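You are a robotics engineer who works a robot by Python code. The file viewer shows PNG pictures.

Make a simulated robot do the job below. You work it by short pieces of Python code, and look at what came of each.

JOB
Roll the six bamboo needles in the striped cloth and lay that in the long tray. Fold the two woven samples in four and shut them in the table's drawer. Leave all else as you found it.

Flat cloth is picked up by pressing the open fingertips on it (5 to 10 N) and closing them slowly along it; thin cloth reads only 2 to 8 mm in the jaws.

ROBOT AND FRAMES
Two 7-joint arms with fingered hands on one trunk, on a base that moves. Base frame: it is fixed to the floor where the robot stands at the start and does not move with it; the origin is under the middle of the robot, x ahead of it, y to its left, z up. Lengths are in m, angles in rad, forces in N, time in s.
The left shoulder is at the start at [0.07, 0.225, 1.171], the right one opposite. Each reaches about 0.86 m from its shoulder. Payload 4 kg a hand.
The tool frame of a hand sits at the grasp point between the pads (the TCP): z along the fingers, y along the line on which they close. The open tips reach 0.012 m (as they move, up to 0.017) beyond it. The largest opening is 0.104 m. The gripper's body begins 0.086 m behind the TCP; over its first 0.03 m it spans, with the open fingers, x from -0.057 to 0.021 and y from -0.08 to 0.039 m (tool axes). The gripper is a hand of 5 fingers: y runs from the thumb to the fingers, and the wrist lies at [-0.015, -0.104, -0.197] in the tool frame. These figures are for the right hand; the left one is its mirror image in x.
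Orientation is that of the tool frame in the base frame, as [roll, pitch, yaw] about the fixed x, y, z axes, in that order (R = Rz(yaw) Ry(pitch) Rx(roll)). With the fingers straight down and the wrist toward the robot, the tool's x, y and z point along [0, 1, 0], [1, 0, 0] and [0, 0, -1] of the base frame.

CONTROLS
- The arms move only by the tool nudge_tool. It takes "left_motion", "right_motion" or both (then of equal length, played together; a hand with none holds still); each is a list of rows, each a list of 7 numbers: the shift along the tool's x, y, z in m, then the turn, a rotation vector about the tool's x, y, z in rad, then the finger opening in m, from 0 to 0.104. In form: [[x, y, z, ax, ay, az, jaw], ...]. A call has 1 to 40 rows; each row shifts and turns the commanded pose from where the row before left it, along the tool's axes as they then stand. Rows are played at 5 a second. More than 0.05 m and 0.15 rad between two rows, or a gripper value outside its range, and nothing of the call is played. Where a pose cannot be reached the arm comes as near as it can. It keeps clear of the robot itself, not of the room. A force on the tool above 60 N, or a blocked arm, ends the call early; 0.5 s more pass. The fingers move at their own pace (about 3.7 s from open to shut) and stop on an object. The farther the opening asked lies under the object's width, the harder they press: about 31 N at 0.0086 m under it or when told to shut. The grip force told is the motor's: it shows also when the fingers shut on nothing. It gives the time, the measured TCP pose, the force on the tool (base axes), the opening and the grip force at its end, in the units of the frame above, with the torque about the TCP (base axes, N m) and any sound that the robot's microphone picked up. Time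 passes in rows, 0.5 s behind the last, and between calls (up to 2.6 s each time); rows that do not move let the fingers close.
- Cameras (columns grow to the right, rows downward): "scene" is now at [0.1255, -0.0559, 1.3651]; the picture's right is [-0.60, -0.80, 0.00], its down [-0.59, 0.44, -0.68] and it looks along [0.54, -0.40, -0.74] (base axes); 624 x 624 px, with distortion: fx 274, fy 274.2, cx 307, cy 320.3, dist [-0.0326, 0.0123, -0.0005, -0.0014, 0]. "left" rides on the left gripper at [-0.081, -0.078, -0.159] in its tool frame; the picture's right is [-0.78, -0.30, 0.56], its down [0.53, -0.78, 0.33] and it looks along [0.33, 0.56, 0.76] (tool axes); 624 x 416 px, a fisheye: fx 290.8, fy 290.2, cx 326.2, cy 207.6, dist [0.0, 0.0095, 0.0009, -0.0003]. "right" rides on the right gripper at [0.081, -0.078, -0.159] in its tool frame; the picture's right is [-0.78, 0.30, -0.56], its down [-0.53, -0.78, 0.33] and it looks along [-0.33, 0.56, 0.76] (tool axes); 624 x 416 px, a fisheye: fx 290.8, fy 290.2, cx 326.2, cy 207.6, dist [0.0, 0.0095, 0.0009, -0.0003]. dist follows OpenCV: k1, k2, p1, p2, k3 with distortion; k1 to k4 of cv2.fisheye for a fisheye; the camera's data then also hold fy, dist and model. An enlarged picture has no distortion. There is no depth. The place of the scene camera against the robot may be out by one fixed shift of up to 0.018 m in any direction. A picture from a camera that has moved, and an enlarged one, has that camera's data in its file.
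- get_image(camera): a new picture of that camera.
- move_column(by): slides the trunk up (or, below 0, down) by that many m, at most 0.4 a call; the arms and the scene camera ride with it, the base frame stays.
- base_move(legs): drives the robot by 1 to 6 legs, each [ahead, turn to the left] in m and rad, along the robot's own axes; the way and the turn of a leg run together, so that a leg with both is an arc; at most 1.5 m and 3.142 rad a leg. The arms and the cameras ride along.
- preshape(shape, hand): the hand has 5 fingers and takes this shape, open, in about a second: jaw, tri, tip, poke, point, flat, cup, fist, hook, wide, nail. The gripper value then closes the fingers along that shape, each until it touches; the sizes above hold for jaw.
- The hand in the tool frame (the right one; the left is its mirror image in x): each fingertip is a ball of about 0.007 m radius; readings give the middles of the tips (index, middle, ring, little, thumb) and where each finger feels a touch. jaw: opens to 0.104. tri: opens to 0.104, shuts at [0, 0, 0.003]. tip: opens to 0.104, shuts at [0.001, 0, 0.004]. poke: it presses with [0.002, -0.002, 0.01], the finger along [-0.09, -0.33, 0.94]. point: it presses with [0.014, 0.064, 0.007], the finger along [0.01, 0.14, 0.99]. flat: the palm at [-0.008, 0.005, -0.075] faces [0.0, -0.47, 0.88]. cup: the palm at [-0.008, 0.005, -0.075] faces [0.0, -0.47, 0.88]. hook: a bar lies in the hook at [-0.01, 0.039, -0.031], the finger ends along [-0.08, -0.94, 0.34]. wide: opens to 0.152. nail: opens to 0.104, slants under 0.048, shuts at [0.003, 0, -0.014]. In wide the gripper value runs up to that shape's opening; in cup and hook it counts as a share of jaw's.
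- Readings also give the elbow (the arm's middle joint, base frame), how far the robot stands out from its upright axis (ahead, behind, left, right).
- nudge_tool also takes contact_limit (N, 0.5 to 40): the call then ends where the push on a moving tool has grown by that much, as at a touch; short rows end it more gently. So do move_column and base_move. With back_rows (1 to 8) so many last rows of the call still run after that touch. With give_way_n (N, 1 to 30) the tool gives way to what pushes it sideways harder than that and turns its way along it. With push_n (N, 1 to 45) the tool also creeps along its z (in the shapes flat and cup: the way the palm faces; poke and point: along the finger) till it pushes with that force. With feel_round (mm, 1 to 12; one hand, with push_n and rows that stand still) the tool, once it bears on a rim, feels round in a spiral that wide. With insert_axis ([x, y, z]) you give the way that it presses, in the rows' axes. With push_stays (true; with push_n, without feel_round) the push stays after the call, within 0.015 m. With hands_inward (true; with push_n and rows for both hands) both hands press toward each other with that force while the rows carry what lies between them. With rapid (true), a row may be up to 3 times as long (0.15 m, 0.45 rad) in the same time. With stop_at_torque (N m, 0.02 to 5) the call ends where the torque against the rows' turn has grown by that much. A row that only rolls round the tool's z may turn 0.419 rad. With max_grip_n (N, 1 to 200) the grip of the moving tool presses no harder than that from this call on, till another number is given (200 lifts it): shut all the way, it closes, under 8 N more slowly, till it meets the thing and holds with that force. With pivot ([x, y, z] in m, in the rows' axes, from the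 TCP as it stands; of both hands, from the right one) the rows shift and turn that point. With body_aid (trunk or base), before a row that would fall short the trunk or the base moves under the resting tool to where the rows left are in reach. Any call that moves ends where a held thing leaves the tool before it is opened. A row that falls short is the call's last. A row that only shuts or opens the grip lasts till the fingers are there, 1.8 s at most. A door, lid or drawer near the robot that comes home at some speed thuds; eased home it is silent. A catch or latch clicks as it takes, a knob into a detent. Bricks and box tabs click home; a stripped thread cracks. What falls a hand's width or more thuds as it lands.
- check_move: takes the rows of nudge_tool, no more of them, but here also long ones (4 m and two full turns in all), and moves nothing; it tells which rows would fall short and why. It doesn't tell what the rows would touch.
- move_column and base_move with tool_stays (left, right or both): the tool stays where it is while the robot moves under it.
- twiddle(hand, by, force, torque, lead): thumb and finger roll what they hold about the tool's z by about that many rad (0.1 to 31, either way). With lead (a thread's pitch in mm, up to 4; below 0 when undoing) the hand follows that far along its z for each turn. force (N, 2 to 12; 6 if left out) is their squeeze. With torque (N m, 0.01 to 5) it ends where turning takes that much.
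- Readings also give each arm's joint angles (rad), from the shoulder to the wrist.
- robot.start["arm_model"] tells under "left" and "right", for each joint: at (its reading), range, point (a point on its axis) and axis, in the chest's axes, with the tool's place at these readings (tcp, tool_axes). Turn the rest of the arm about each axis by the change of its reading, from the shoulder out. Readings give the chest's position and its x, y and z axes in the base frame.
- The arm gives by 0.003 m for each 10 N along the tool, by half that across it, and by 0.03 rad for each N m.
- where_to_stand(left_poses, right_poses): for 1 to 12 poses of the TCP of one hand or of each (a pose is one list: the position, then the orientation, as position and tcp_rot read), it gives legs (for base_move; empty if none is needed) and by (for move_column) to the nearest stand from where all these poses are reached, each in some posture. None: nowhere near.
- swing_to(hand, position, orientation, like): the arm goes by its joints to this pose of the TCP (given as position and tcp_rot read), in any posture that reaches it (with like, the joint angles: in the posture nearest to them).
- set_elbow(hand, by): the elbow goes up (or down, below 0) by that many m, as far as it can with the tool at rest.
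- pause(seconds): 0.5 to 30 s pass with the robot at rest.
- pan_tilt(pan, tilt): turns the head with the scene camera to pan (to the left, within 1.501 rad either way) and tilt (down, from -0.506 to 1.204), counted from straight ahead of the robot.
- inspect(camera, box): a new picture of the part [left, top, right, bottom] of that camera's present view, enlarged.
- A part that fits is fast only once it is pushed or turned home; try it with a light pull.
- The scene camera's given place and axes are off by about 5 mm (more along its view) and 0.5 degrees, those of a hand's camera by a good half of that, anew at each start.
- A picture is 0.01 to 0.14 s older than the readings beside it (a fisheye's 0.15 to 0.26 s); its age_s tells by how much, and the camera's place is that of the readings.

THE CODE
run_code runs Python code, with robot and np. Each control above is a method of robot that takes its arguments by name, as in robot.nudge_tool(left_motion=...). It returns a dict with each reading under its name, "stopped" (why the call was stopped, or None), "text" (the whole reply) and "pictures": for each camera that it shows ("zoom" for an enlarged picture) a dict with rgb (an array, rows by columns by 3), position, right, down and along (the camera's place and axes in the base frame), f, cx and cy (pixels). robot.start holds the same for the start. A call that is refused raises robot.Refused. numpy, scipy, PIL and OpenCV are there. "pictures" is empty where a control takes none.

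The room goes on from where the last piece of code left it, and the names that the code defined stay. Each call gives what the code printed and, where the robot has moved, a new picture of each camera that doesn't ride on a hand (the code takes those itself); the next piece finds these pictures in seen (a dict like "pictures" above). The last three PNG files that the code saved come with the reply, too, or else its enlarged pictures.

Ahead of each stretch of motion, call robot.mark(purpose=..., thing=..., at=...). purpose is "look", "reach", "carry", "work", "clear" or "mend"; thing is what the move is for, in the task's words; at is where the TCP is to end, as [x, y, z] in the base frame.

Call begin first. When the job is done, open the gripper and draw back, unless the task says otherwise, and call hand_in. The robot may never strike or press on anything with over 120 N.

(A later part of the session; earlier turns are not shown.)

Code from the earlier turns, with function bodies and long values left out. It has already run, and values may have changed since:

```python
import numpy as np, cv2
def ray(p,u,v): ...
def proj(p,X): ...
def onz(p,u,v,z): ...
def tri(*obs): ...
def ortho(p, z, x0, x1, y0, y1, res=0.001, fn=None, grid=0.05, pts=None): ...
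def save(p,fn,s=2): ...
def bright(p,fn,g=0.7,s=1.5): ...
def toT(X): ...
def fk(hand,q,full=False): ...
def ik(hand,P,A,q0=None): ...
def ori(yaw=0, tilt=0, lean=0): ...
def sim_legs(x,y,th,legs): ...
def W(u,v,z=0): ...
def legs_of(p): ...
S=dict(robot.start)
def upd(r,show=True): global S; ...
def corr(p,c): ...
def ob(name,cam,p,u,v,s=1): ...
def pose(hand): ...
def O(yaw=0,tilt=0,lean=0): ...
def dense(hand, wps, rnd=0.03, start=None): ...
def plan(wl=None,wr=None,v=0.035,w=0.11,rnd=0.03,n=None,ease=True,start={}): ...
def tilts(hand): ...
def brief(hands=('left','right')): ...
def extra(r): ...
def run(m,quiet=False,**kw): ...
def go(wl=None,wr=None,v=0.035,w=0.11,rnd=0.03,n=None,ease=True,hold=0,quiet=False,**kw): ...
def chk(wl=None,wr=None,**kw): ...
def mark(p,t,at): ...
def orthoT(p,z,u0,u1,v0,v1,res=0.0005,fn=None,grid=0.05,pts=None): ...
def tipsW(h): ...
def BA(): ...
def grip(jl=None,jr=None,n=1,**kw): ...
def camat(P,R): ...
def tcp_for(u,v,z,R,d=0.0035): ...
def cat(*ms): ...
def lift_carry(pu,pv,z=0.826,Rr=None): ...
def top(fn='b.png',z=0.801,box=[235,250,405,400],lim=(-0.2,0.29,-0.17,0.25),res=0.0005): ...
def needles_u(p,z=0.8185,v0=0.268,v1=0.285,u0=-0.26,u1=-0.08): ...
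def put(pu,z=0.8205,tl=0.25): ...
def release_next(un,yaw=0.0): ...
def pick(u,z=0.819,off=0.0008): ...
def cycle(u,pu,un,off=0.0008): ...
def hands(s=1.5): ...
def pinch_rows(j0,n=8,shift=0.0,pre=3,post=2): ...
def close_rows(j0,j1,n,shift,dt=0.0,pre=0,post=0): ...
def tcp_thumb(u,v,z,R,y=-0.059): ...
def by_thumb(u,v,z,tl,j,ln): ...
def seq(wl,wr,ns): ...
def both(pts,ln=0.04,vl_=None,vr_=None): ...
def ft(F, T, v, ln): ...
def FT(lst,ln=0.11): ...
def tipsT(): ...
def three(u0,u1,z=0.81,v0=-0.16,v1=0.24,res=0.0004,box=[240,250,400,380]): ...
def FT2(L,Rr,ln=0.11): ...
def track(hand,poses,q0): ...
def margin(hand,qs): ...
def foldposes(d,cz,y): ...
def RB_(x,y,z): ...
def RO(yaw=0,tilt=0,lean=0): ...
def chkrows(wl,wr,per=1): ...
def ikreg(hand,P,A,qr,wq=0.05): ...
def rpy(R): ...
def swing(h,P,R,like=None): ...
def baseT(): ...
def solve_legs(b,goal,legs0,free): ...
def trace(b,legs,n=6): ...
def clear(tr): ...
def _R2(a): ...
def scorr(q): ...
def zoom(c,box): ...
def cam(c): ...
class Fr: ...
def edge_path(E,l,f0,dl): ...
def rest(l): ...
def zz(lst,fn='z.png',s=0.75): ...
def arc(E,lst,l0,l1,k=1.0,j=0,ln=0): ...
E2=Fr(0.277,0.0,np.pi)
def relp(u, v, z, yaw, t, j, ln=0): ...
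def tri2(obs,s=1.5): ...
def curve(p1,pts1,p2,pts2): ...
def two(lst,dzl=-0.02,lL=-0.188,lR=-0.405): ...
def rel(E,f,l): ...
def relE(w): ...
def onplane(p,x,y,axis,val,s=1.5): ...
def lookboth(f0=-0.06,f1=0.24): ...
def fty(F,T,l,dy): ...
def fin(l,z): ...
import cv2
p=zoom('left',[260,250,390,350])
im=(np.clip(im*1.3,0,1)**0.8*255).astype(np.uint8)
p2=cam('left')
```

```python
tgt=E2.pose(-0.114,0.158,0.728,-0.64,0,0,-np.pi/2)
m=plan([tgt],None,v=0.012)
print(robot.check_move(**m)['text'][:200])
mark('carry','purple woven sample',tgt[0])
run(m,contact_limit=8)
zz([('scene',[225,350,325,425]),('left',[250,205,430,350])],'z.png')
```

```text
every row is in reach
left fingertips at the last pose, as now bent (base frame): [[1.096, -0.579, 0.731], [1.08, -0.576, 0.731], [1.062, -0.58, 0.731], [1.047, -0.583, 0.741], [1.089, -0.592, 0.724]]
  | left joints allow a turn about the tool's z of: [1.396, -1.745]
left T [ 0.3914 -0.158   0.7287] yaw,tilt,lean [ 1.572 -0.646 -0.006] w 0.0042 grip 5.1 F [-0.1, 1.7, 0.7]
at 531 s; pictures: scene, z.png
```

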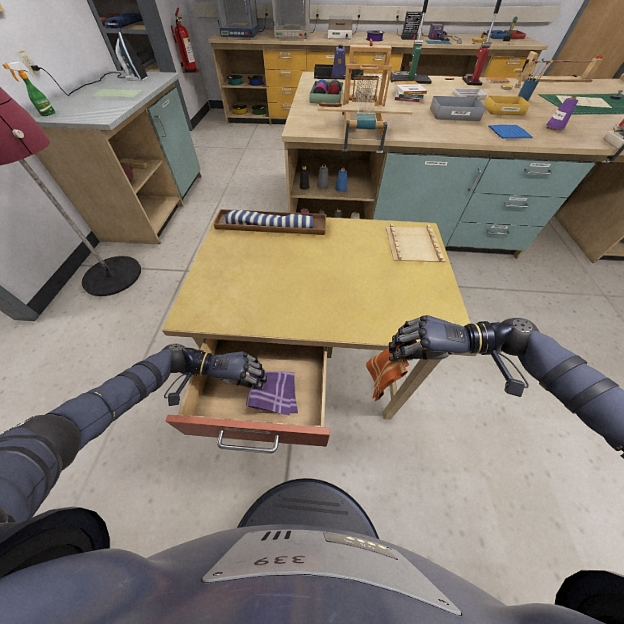

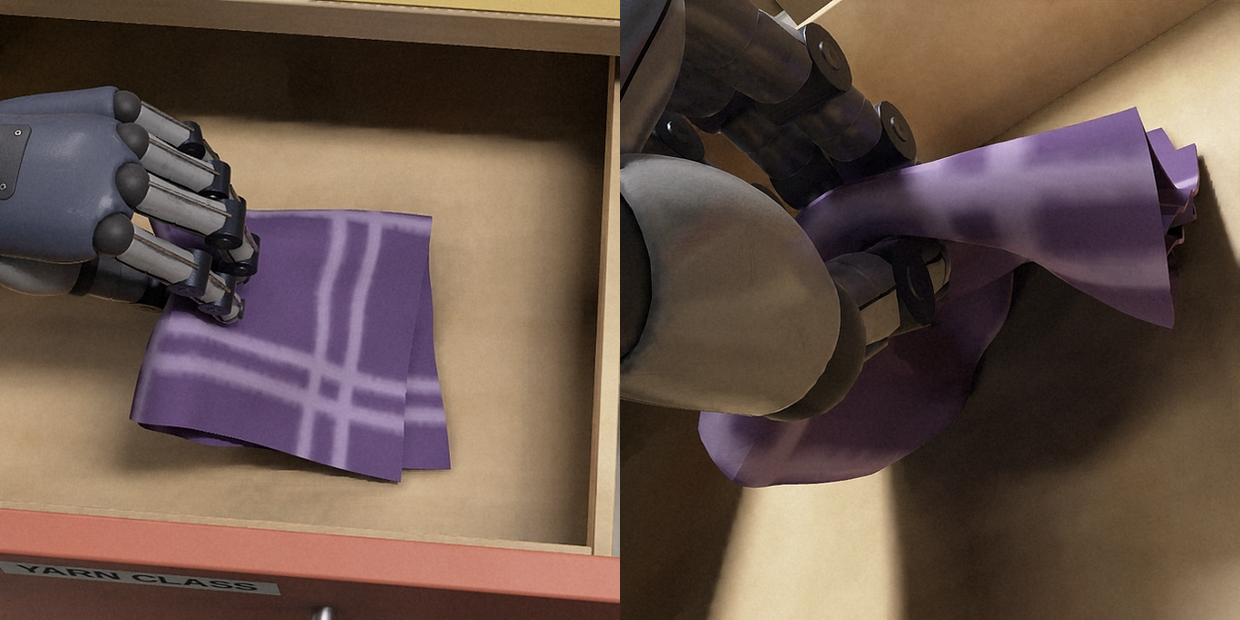

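```python
p=zoom('left',[260,255,380,345])
im=p['rgb'].astype(np.float32)/255
im=(np.clip(im*1.4,0,1)**0.75*255).astype(np.uint8)
cv2.imwrite('a.png',cv2.resize(im[:,:,::-1],None,fx=1.6,fy=1.6))
print(im.shape)
for px in [(100,500),(150,560),(300,555),(400,490),(480,400),(540,250)]:
    for z in (0.664,0.68):
        print(px,z,np.round(E2.to(onz(p,px[0]*im.shape[1]/998*1.6,px[1]*im.shape[1]/998*1.6,z)),3),end='   ')
    print()
E2.ortho(zoom('scene',[235,360,325,425]),0.668,-0.22,0.0,-0.02,0.22,0.0003,'b.png')
```

```text
(624, 624, 3)
(100, 500) 0.664 [0.016 0.117 0.664]   (100, 500) 0.68 [-0.006  0.138  0.68 ]   
(150, 560) 0.664 [-0.005  0.139  0.664]   (150, 560) 0.68 [-0.026  0.158  0.68 ]   
(300, 555) 0.664 [-0.045  0.154  0.664]   (300, 555) 0.68 [-0.061  0.171  0.68 ]   
(400, 490) 0.664 [-0.066  0.15   0.664]   (400, 490) 0.68 [-0.08   0.168  0.68 ]   
(480, 400) 0.664 [-0.083  0.139  0.664]   (480, 400) 0.68 [-0.095  0.158  0.68 ]   
(540, 250) 0.664 [-0.096  0.11   0.664]   (540, 250) 0.68 [-0.106  0.132  0.68 ]
at 535 s; pictures: a.png, b.png
```

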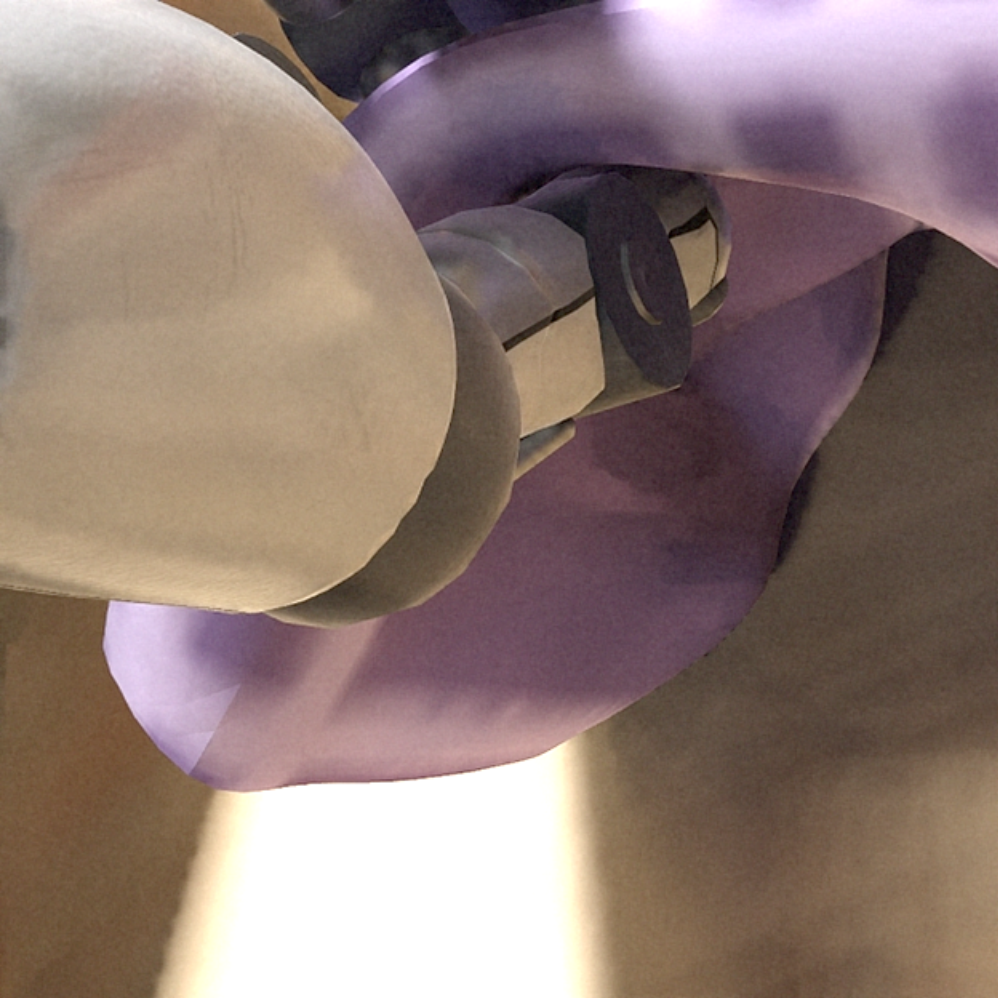

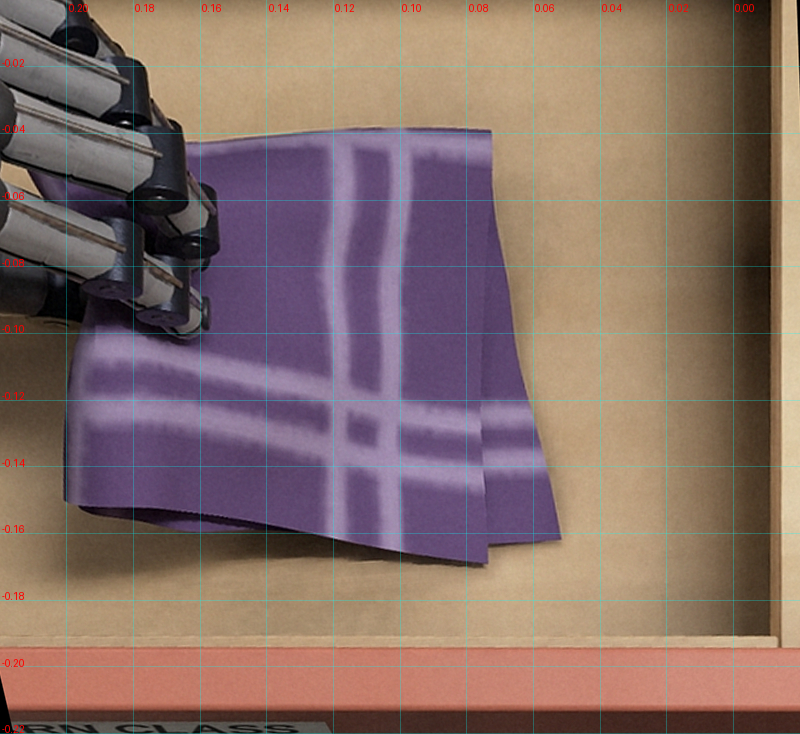

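```python
zz([('left',[375,225,445,305]),('scene',[240,385,305,420]),('right',[205,185,275,245]),('scene',[235,360,275,400])],'z.png')
import os; print([ (f,int(os.path.getmtime(f))) for f in os.listdir('.') if f.endswith('.png')][:40])
```

```text
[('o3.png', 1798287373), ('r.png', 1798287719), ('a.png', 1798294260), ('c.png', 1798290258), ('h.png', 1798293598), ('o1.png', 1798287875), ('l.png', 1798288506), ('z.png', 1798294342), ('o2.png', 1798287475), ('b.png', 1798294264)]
at 539 s; pictures: z.png
```

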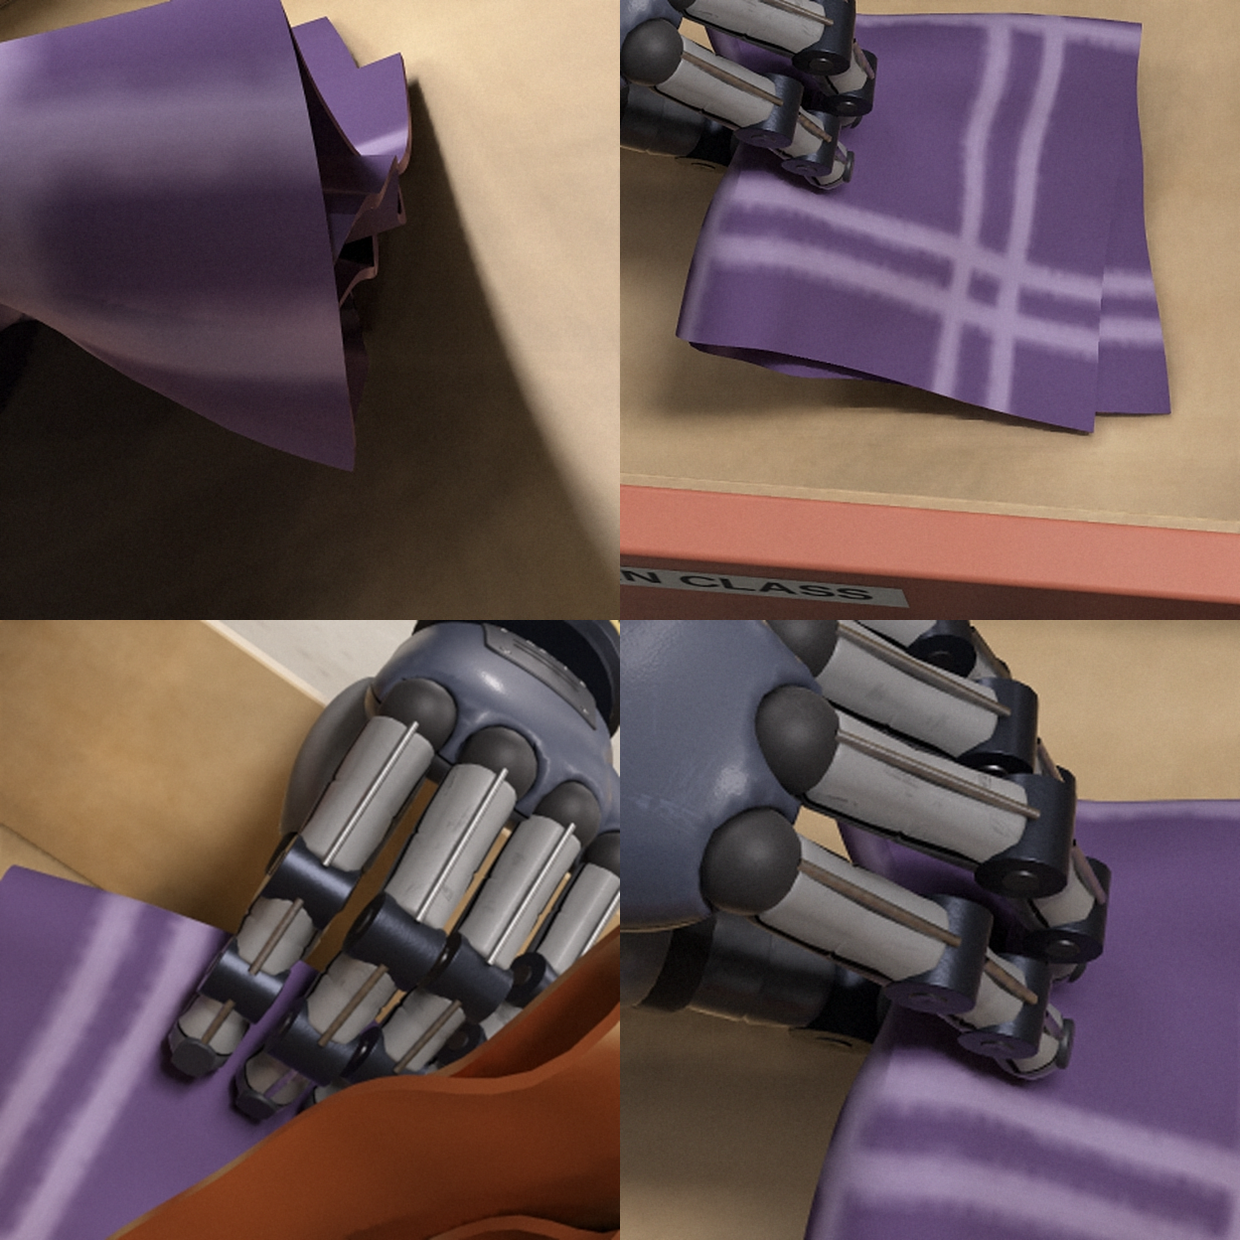

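```python
w=[E2.pose(-0.114,0.135,0.79,-0.55,0,0,-np.pi/2),E2.pose(-0.114,0.07,0.90,-0.35,0,0,-np.pi/2)]
m=plan(w,None,v=0.025)
t=robot.check_move(**m)['text'];print(t[:200])
if t.startswith('every'):
    mark('mend','purple woven sample',w[-1][0])
    run(m)
zz([('scene',[225,290,345,410]),('left',[220,200,440,416]),('right',[180,150,360,300])],'z.png')
```

```text
every row is in reach
left fingertips at the last pose, as now bent (base frame): [[1.113, -0.492, 0.899], [1.096, -0.489, 0.899], [1.078, -0.492, 0.901], [1.064, -0.492, 0.912], [1.105, -0.505, 0.895
  | left joints allow a turn about the tool's z of: [2.793, -0.349]
left T [ 0.392  -0.0684  0.899 ] yaw,tilt,lean [ 1.574 -0.343  0.003] w 0.0038 grip 5.1 F [-0.1, 0.0, -0.4]
at 546 s; pictures: scene, z.png
```

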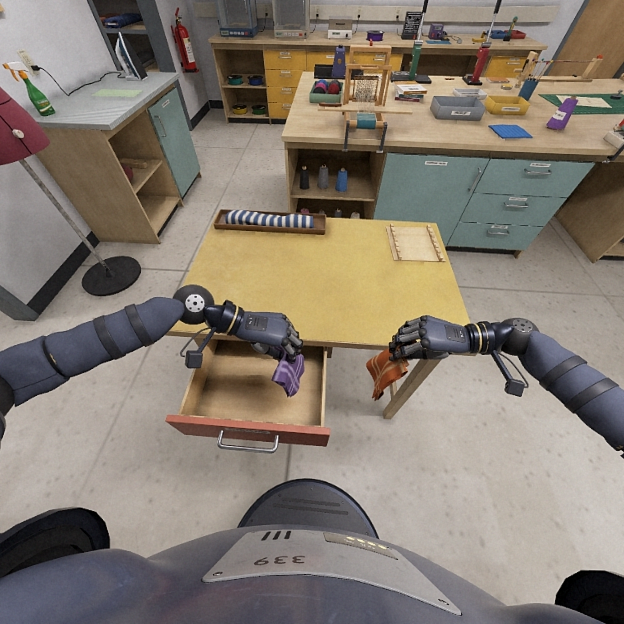

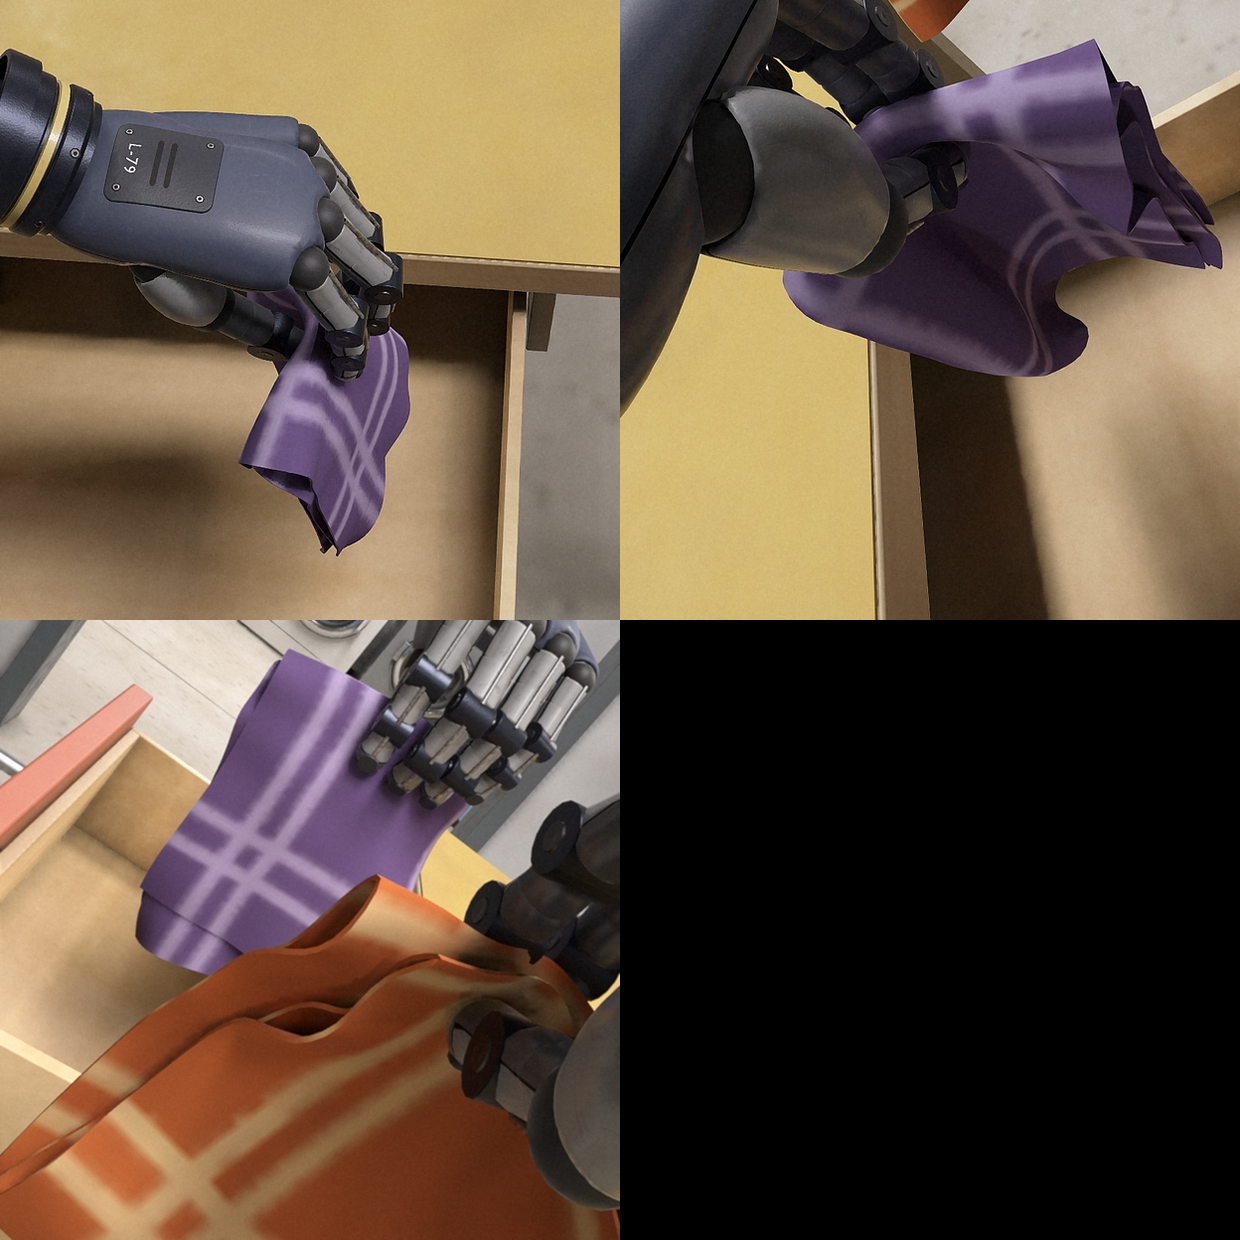

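```python
p=zoom('left',[260,220,440,380])
im=p['rgb'].astype(np.float32)/255
im=(np.clip(im*1.3,0,1)**0.75*255).astype(np.uint8)
cv2.imwrite('a.png',cv2.resize(im[:,:,::-1],None,fx=2,fy=2))
pL=p
ps=zoom('scene',[255,335,315,405]); save(ps,'b.png',2)
pr=zoom('right',[195,145,300,250]); save(pr,'c.png',2)
print(E2.to(pL['position']),E2.to(ps['position']),E2.to(pr['position']))
```

```text
[-0.1961  0.1921  1.0255] [-0.399   0.0132  1.4365] [-0.1819 -0.3293  0.9828]
at 552 s; pictures: a.png, b.png, c.png
```

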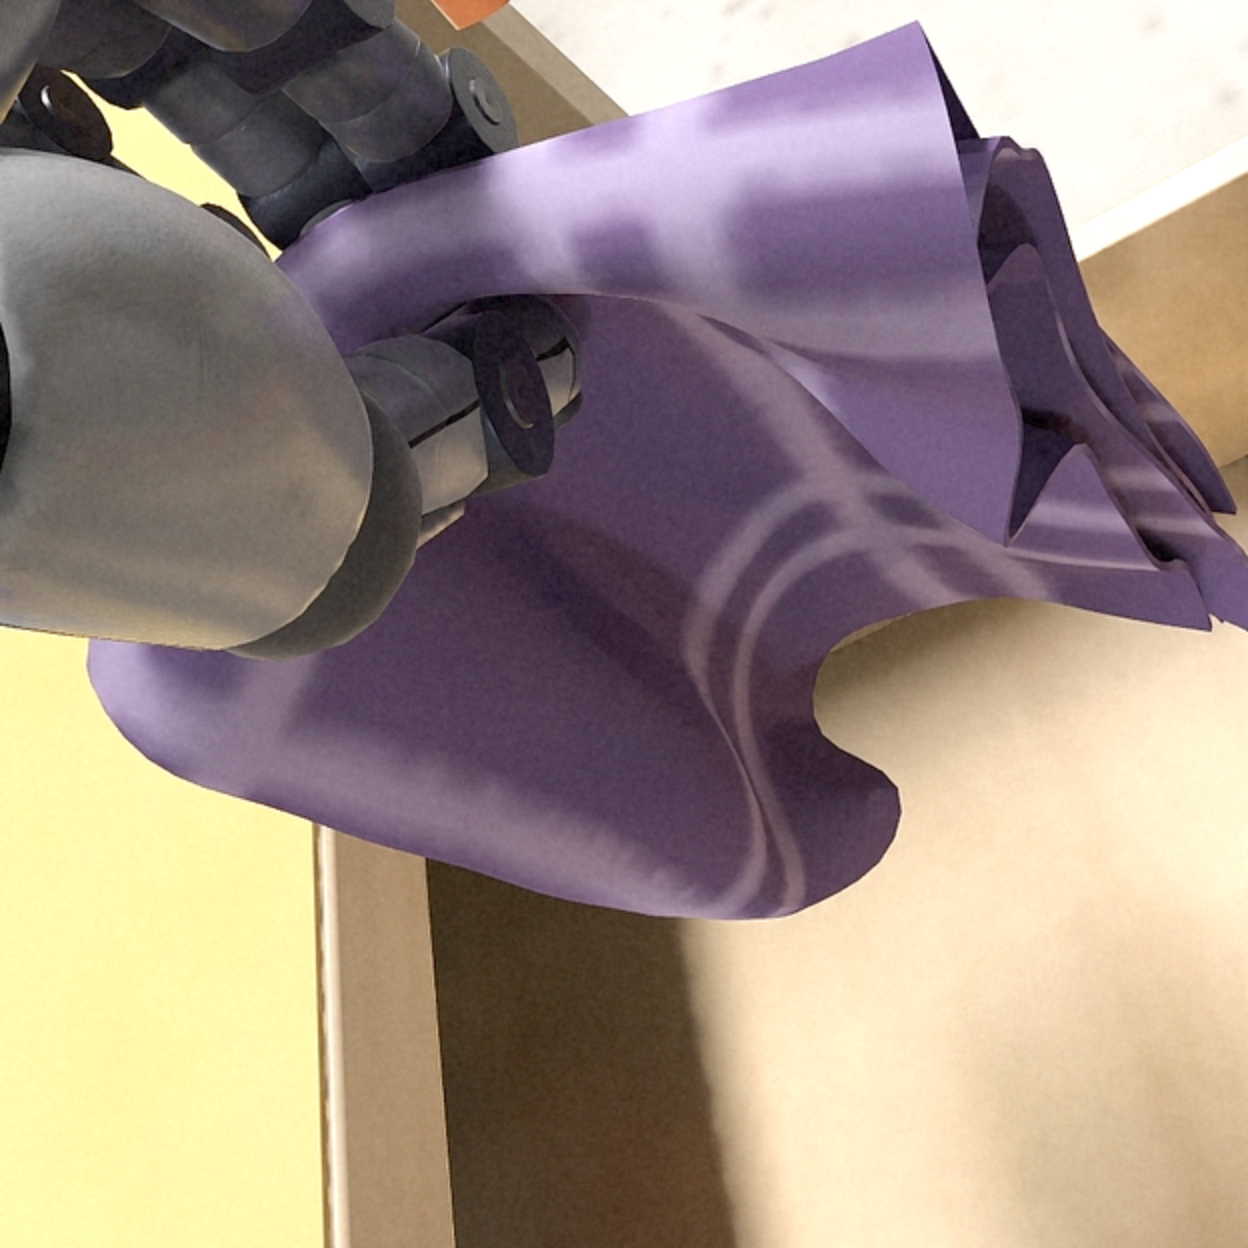

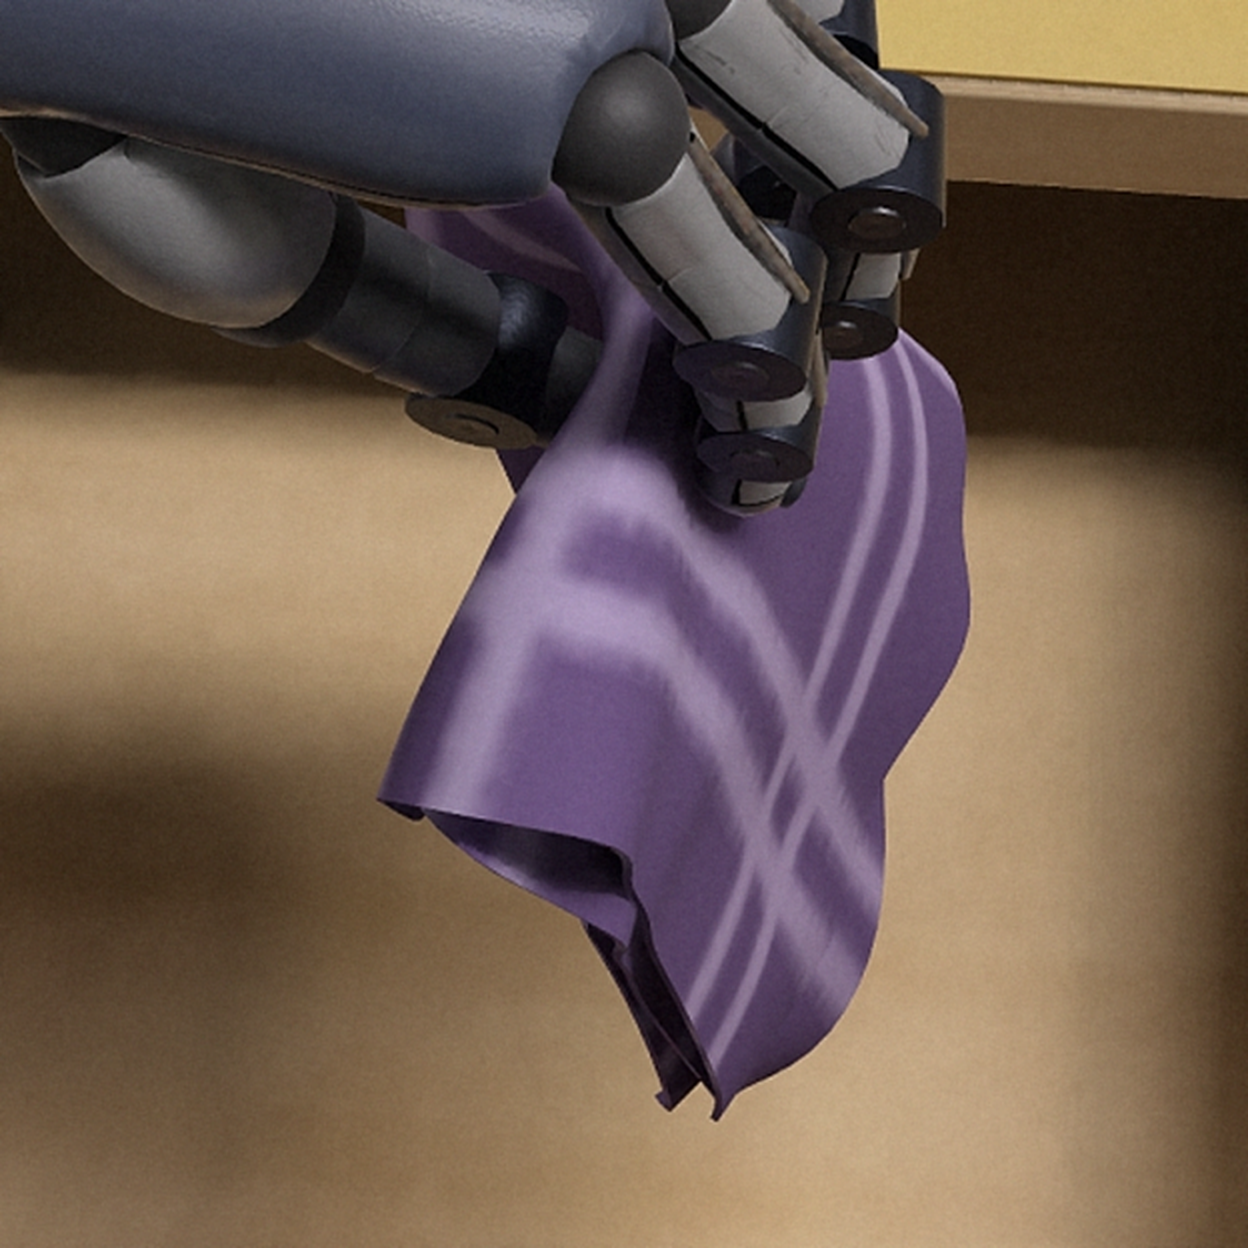

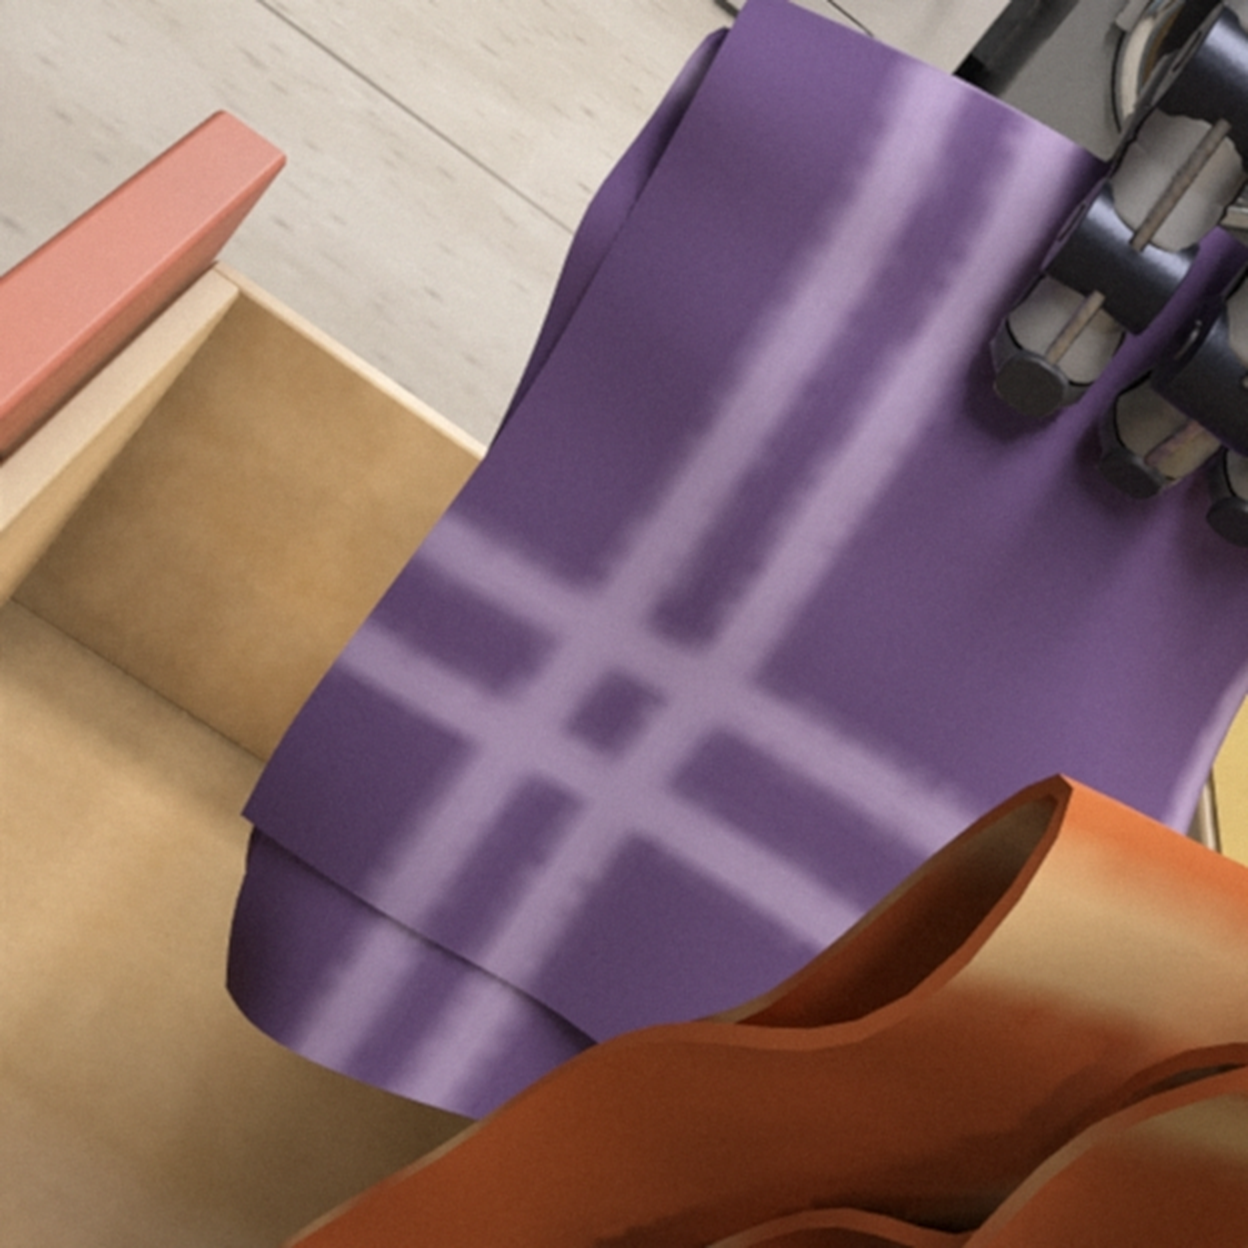

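```python
from scipy.spatial.transform import Rotation as Rr
for px in [(1210,628),(1000,598),(850,640),(815,700),(830,742),(890,780),(900,815)]:
    print(px,np.round(E2.to(onz(pL,px[0]/2,px[1]/2,0.775)),3))
for ln in (0.35,-0.35):
    P_=E2.pose(-0.114,-0.06,0.90,-0.35,0,ln,-np.pi/2)
    R=P_[1]
    M=R.as_matrix() if hasattr(R,'as_matrix') else np.array(R)
    print(ln,type(R),np.round(M,2))
```

```text
(1210, 628) [-0.148  0.07   0.775]
(1000, 598) [-0.121  0.052  0.775]
(850, 640) [-0.095  0.048  0.775]
(815, 700) [-0.086  0.055  0.775]
(830, 742) [-0.087  0.062  0.775]
(890, 780) [-0.095  0.071  0.775]
(900, 815) [-0.095  0.077  0.775]
0.35 <class 'numpy.ndarray'> [[-0.92  0.29 -0.25]
 [ 0.17  0.9   0.4 ]
 [ 0.34  0.32 -0.88]]
-0.35 <class 'numpy.ndarray'> [[-0.92  0.05  0.38]
 [ 0.17  0.95  0.28]
 [-0.34  0.32 -0.88]]
at 552 s; pictures: none, as the robot has not moved
```

```python
w=[E2.pose(-0.112,-0.045,0.905,-0.45,0,-0.45,-np.pi/2)]
m=plan(w,None,v=0.025)
t=robot.check_move(**m)['text'];print(t[:200])
if t.startswith('every'):
    mark('carry','purple woven sample',w[-1][0])
    run(m)
zz([('scene',[285,310,385,410]),('left',[240,200,460,416]),('right',[130,110,360,300])],'z.png')
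```

```text
every row is in reach
left fingertips at the last pose, as now bent (base frame): [[1.129, -0.379, 0.908], [1.114, -0.377, 0.901], [1.098, -0.38, 0.895], [1.08, -0.381, 0.899], [1.124, -0.394, 0.901]]
  | left joints allow a turn about the tool's z of: [2.269, -0.524]
left T [0.3886 0.0445 0.9045] yaw,tilt,lean [ 1.571 -0.454 -0.452] w 0.0038 grip 4.8 F [0.3, 1.6, -0.6]
at 558 s; pictures: scene, z.png
```

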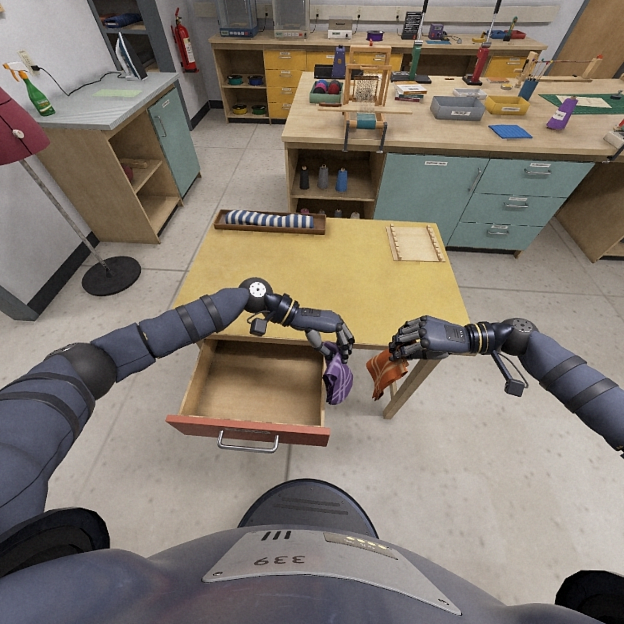

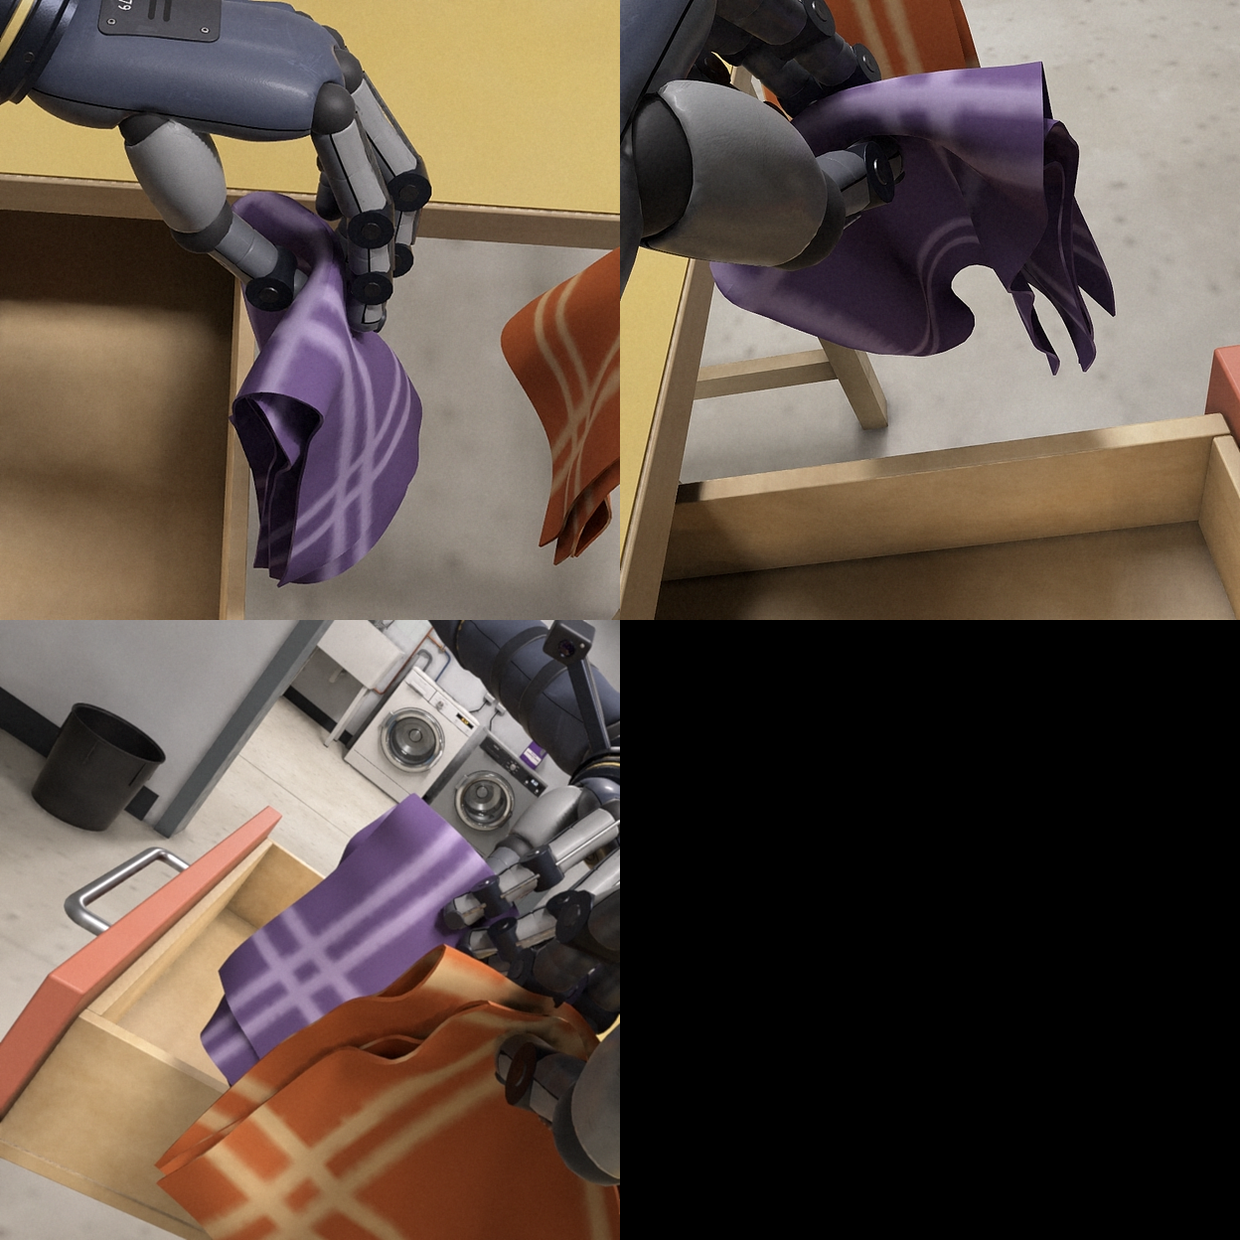

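```python
w=[E2.pose(-0.108,-0.062,0.85,-0.6,0,-0.15,-np.pi/2),E2.pose(-0.105,-0.058,0.79,-0.75,0,0.0,-np.pi/2),E2.pose(-0.108,-0.03,0.776,-0.78,0,0.03,-np.pi/2),E2.pose(-0.112,0.0,0.774,-0.78,0,0.03,-np.pi/2)]
m=plan(w,None,v=0.018,rnd=0.02)
t=robot.check_move(**m)['text'];print(t[:200])
if t.startswith('every'):
    mark('carry','purple woven sample',w[-1][0])
    run(m,contact_limit=8)
zz([('scene',[280,340,370,430]),('left',[240,200,460,416]),('right',[130,200,290,360])],'z.png')
```

```text
every row is in reach
left fingertips at the last pose, as now bent (base frame): [[1.122, -0.424, 0.779], [1.106, -0.421, 0.779], [1.088, -0.424, 0.779], [1.073, -0.429, 0.789], [1.115, -0.436, 0.769
  | left joints allow a turn about the tool's z of: [1.745, -1.745]
left T [ 0.3889 -0.0002  0.7742] yaw,tilt,lean [ 1.568 -0.776  0.029] w 0.0038 grip 5.3 F [0.1, 2.3, 1.0]
at 567 s; pictures: scene, z.png
```

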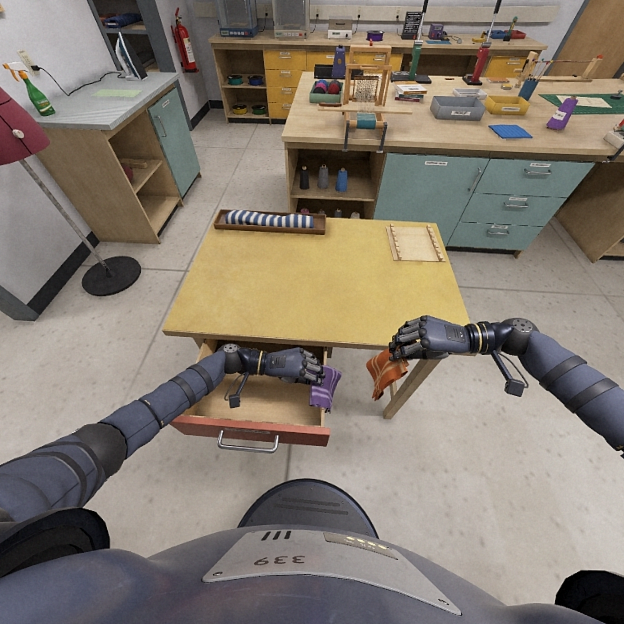

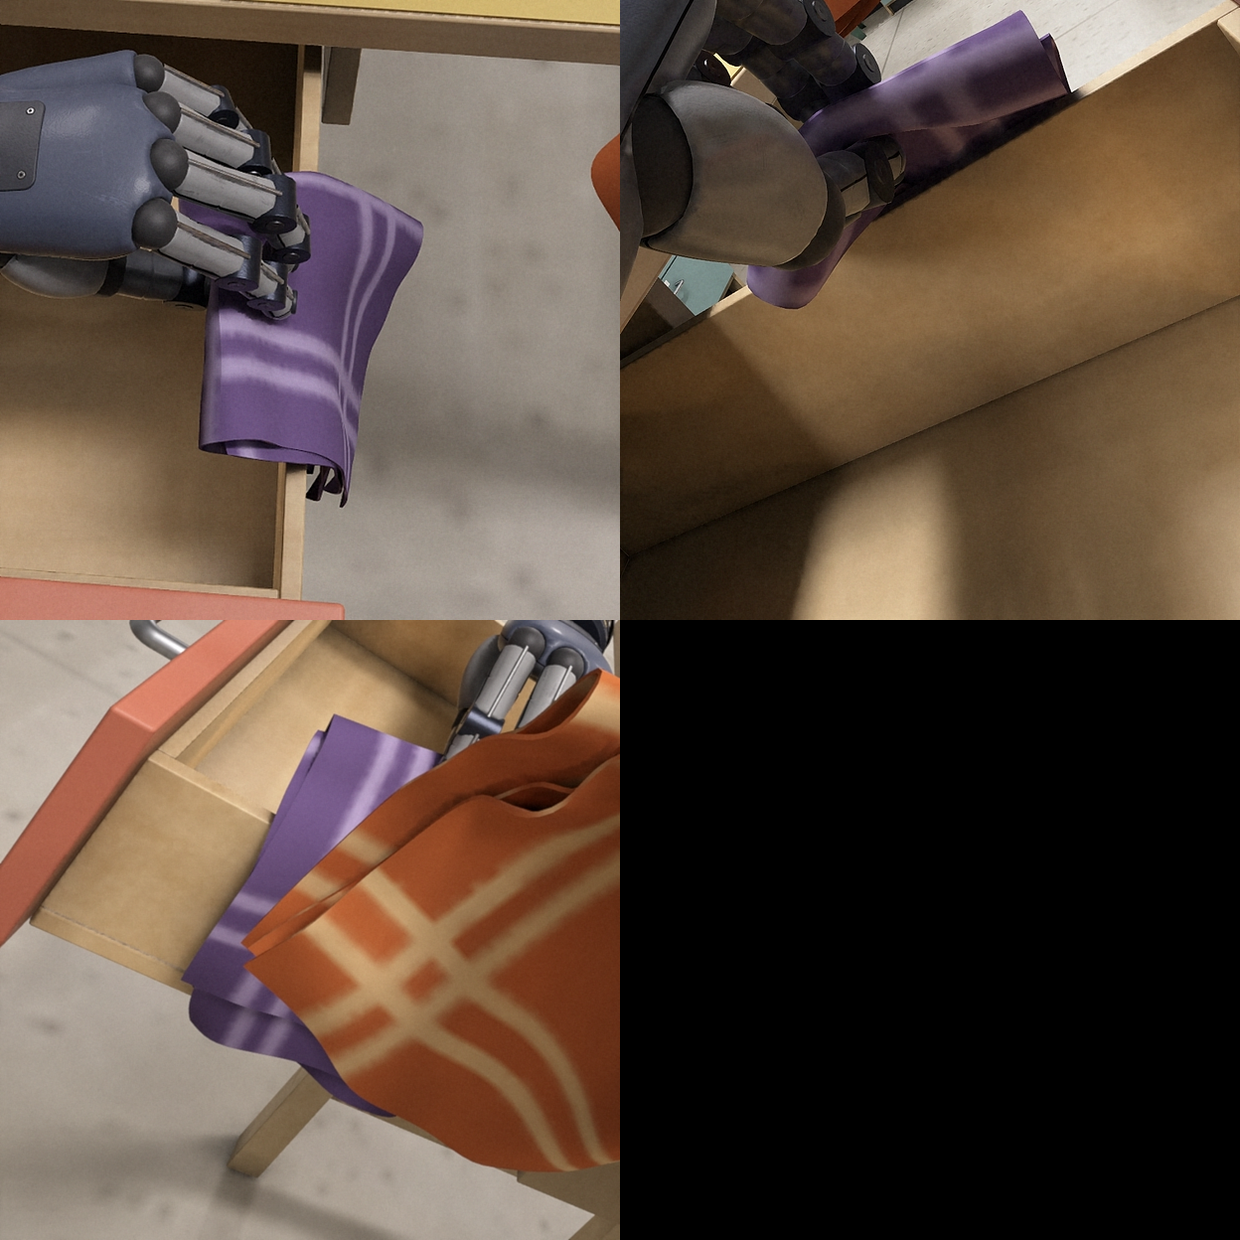

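```python
p=zoom('left',[270,230,390,330])
im=p['rgb'].astype(np.float32)/255
im=(np.clip(im*1.5,0,1)**0.7*255).astype(np.uint8)
cv2.imwrite('a.png',cv2.resize(im[:,:,::-1],None,fx=2,fy=2))
pL=p
ps=zoom('scene',[300,358,350,418]); save(ps,'b.png',2)
```

```text
at 571 s; pictures: a.png, b.png
```

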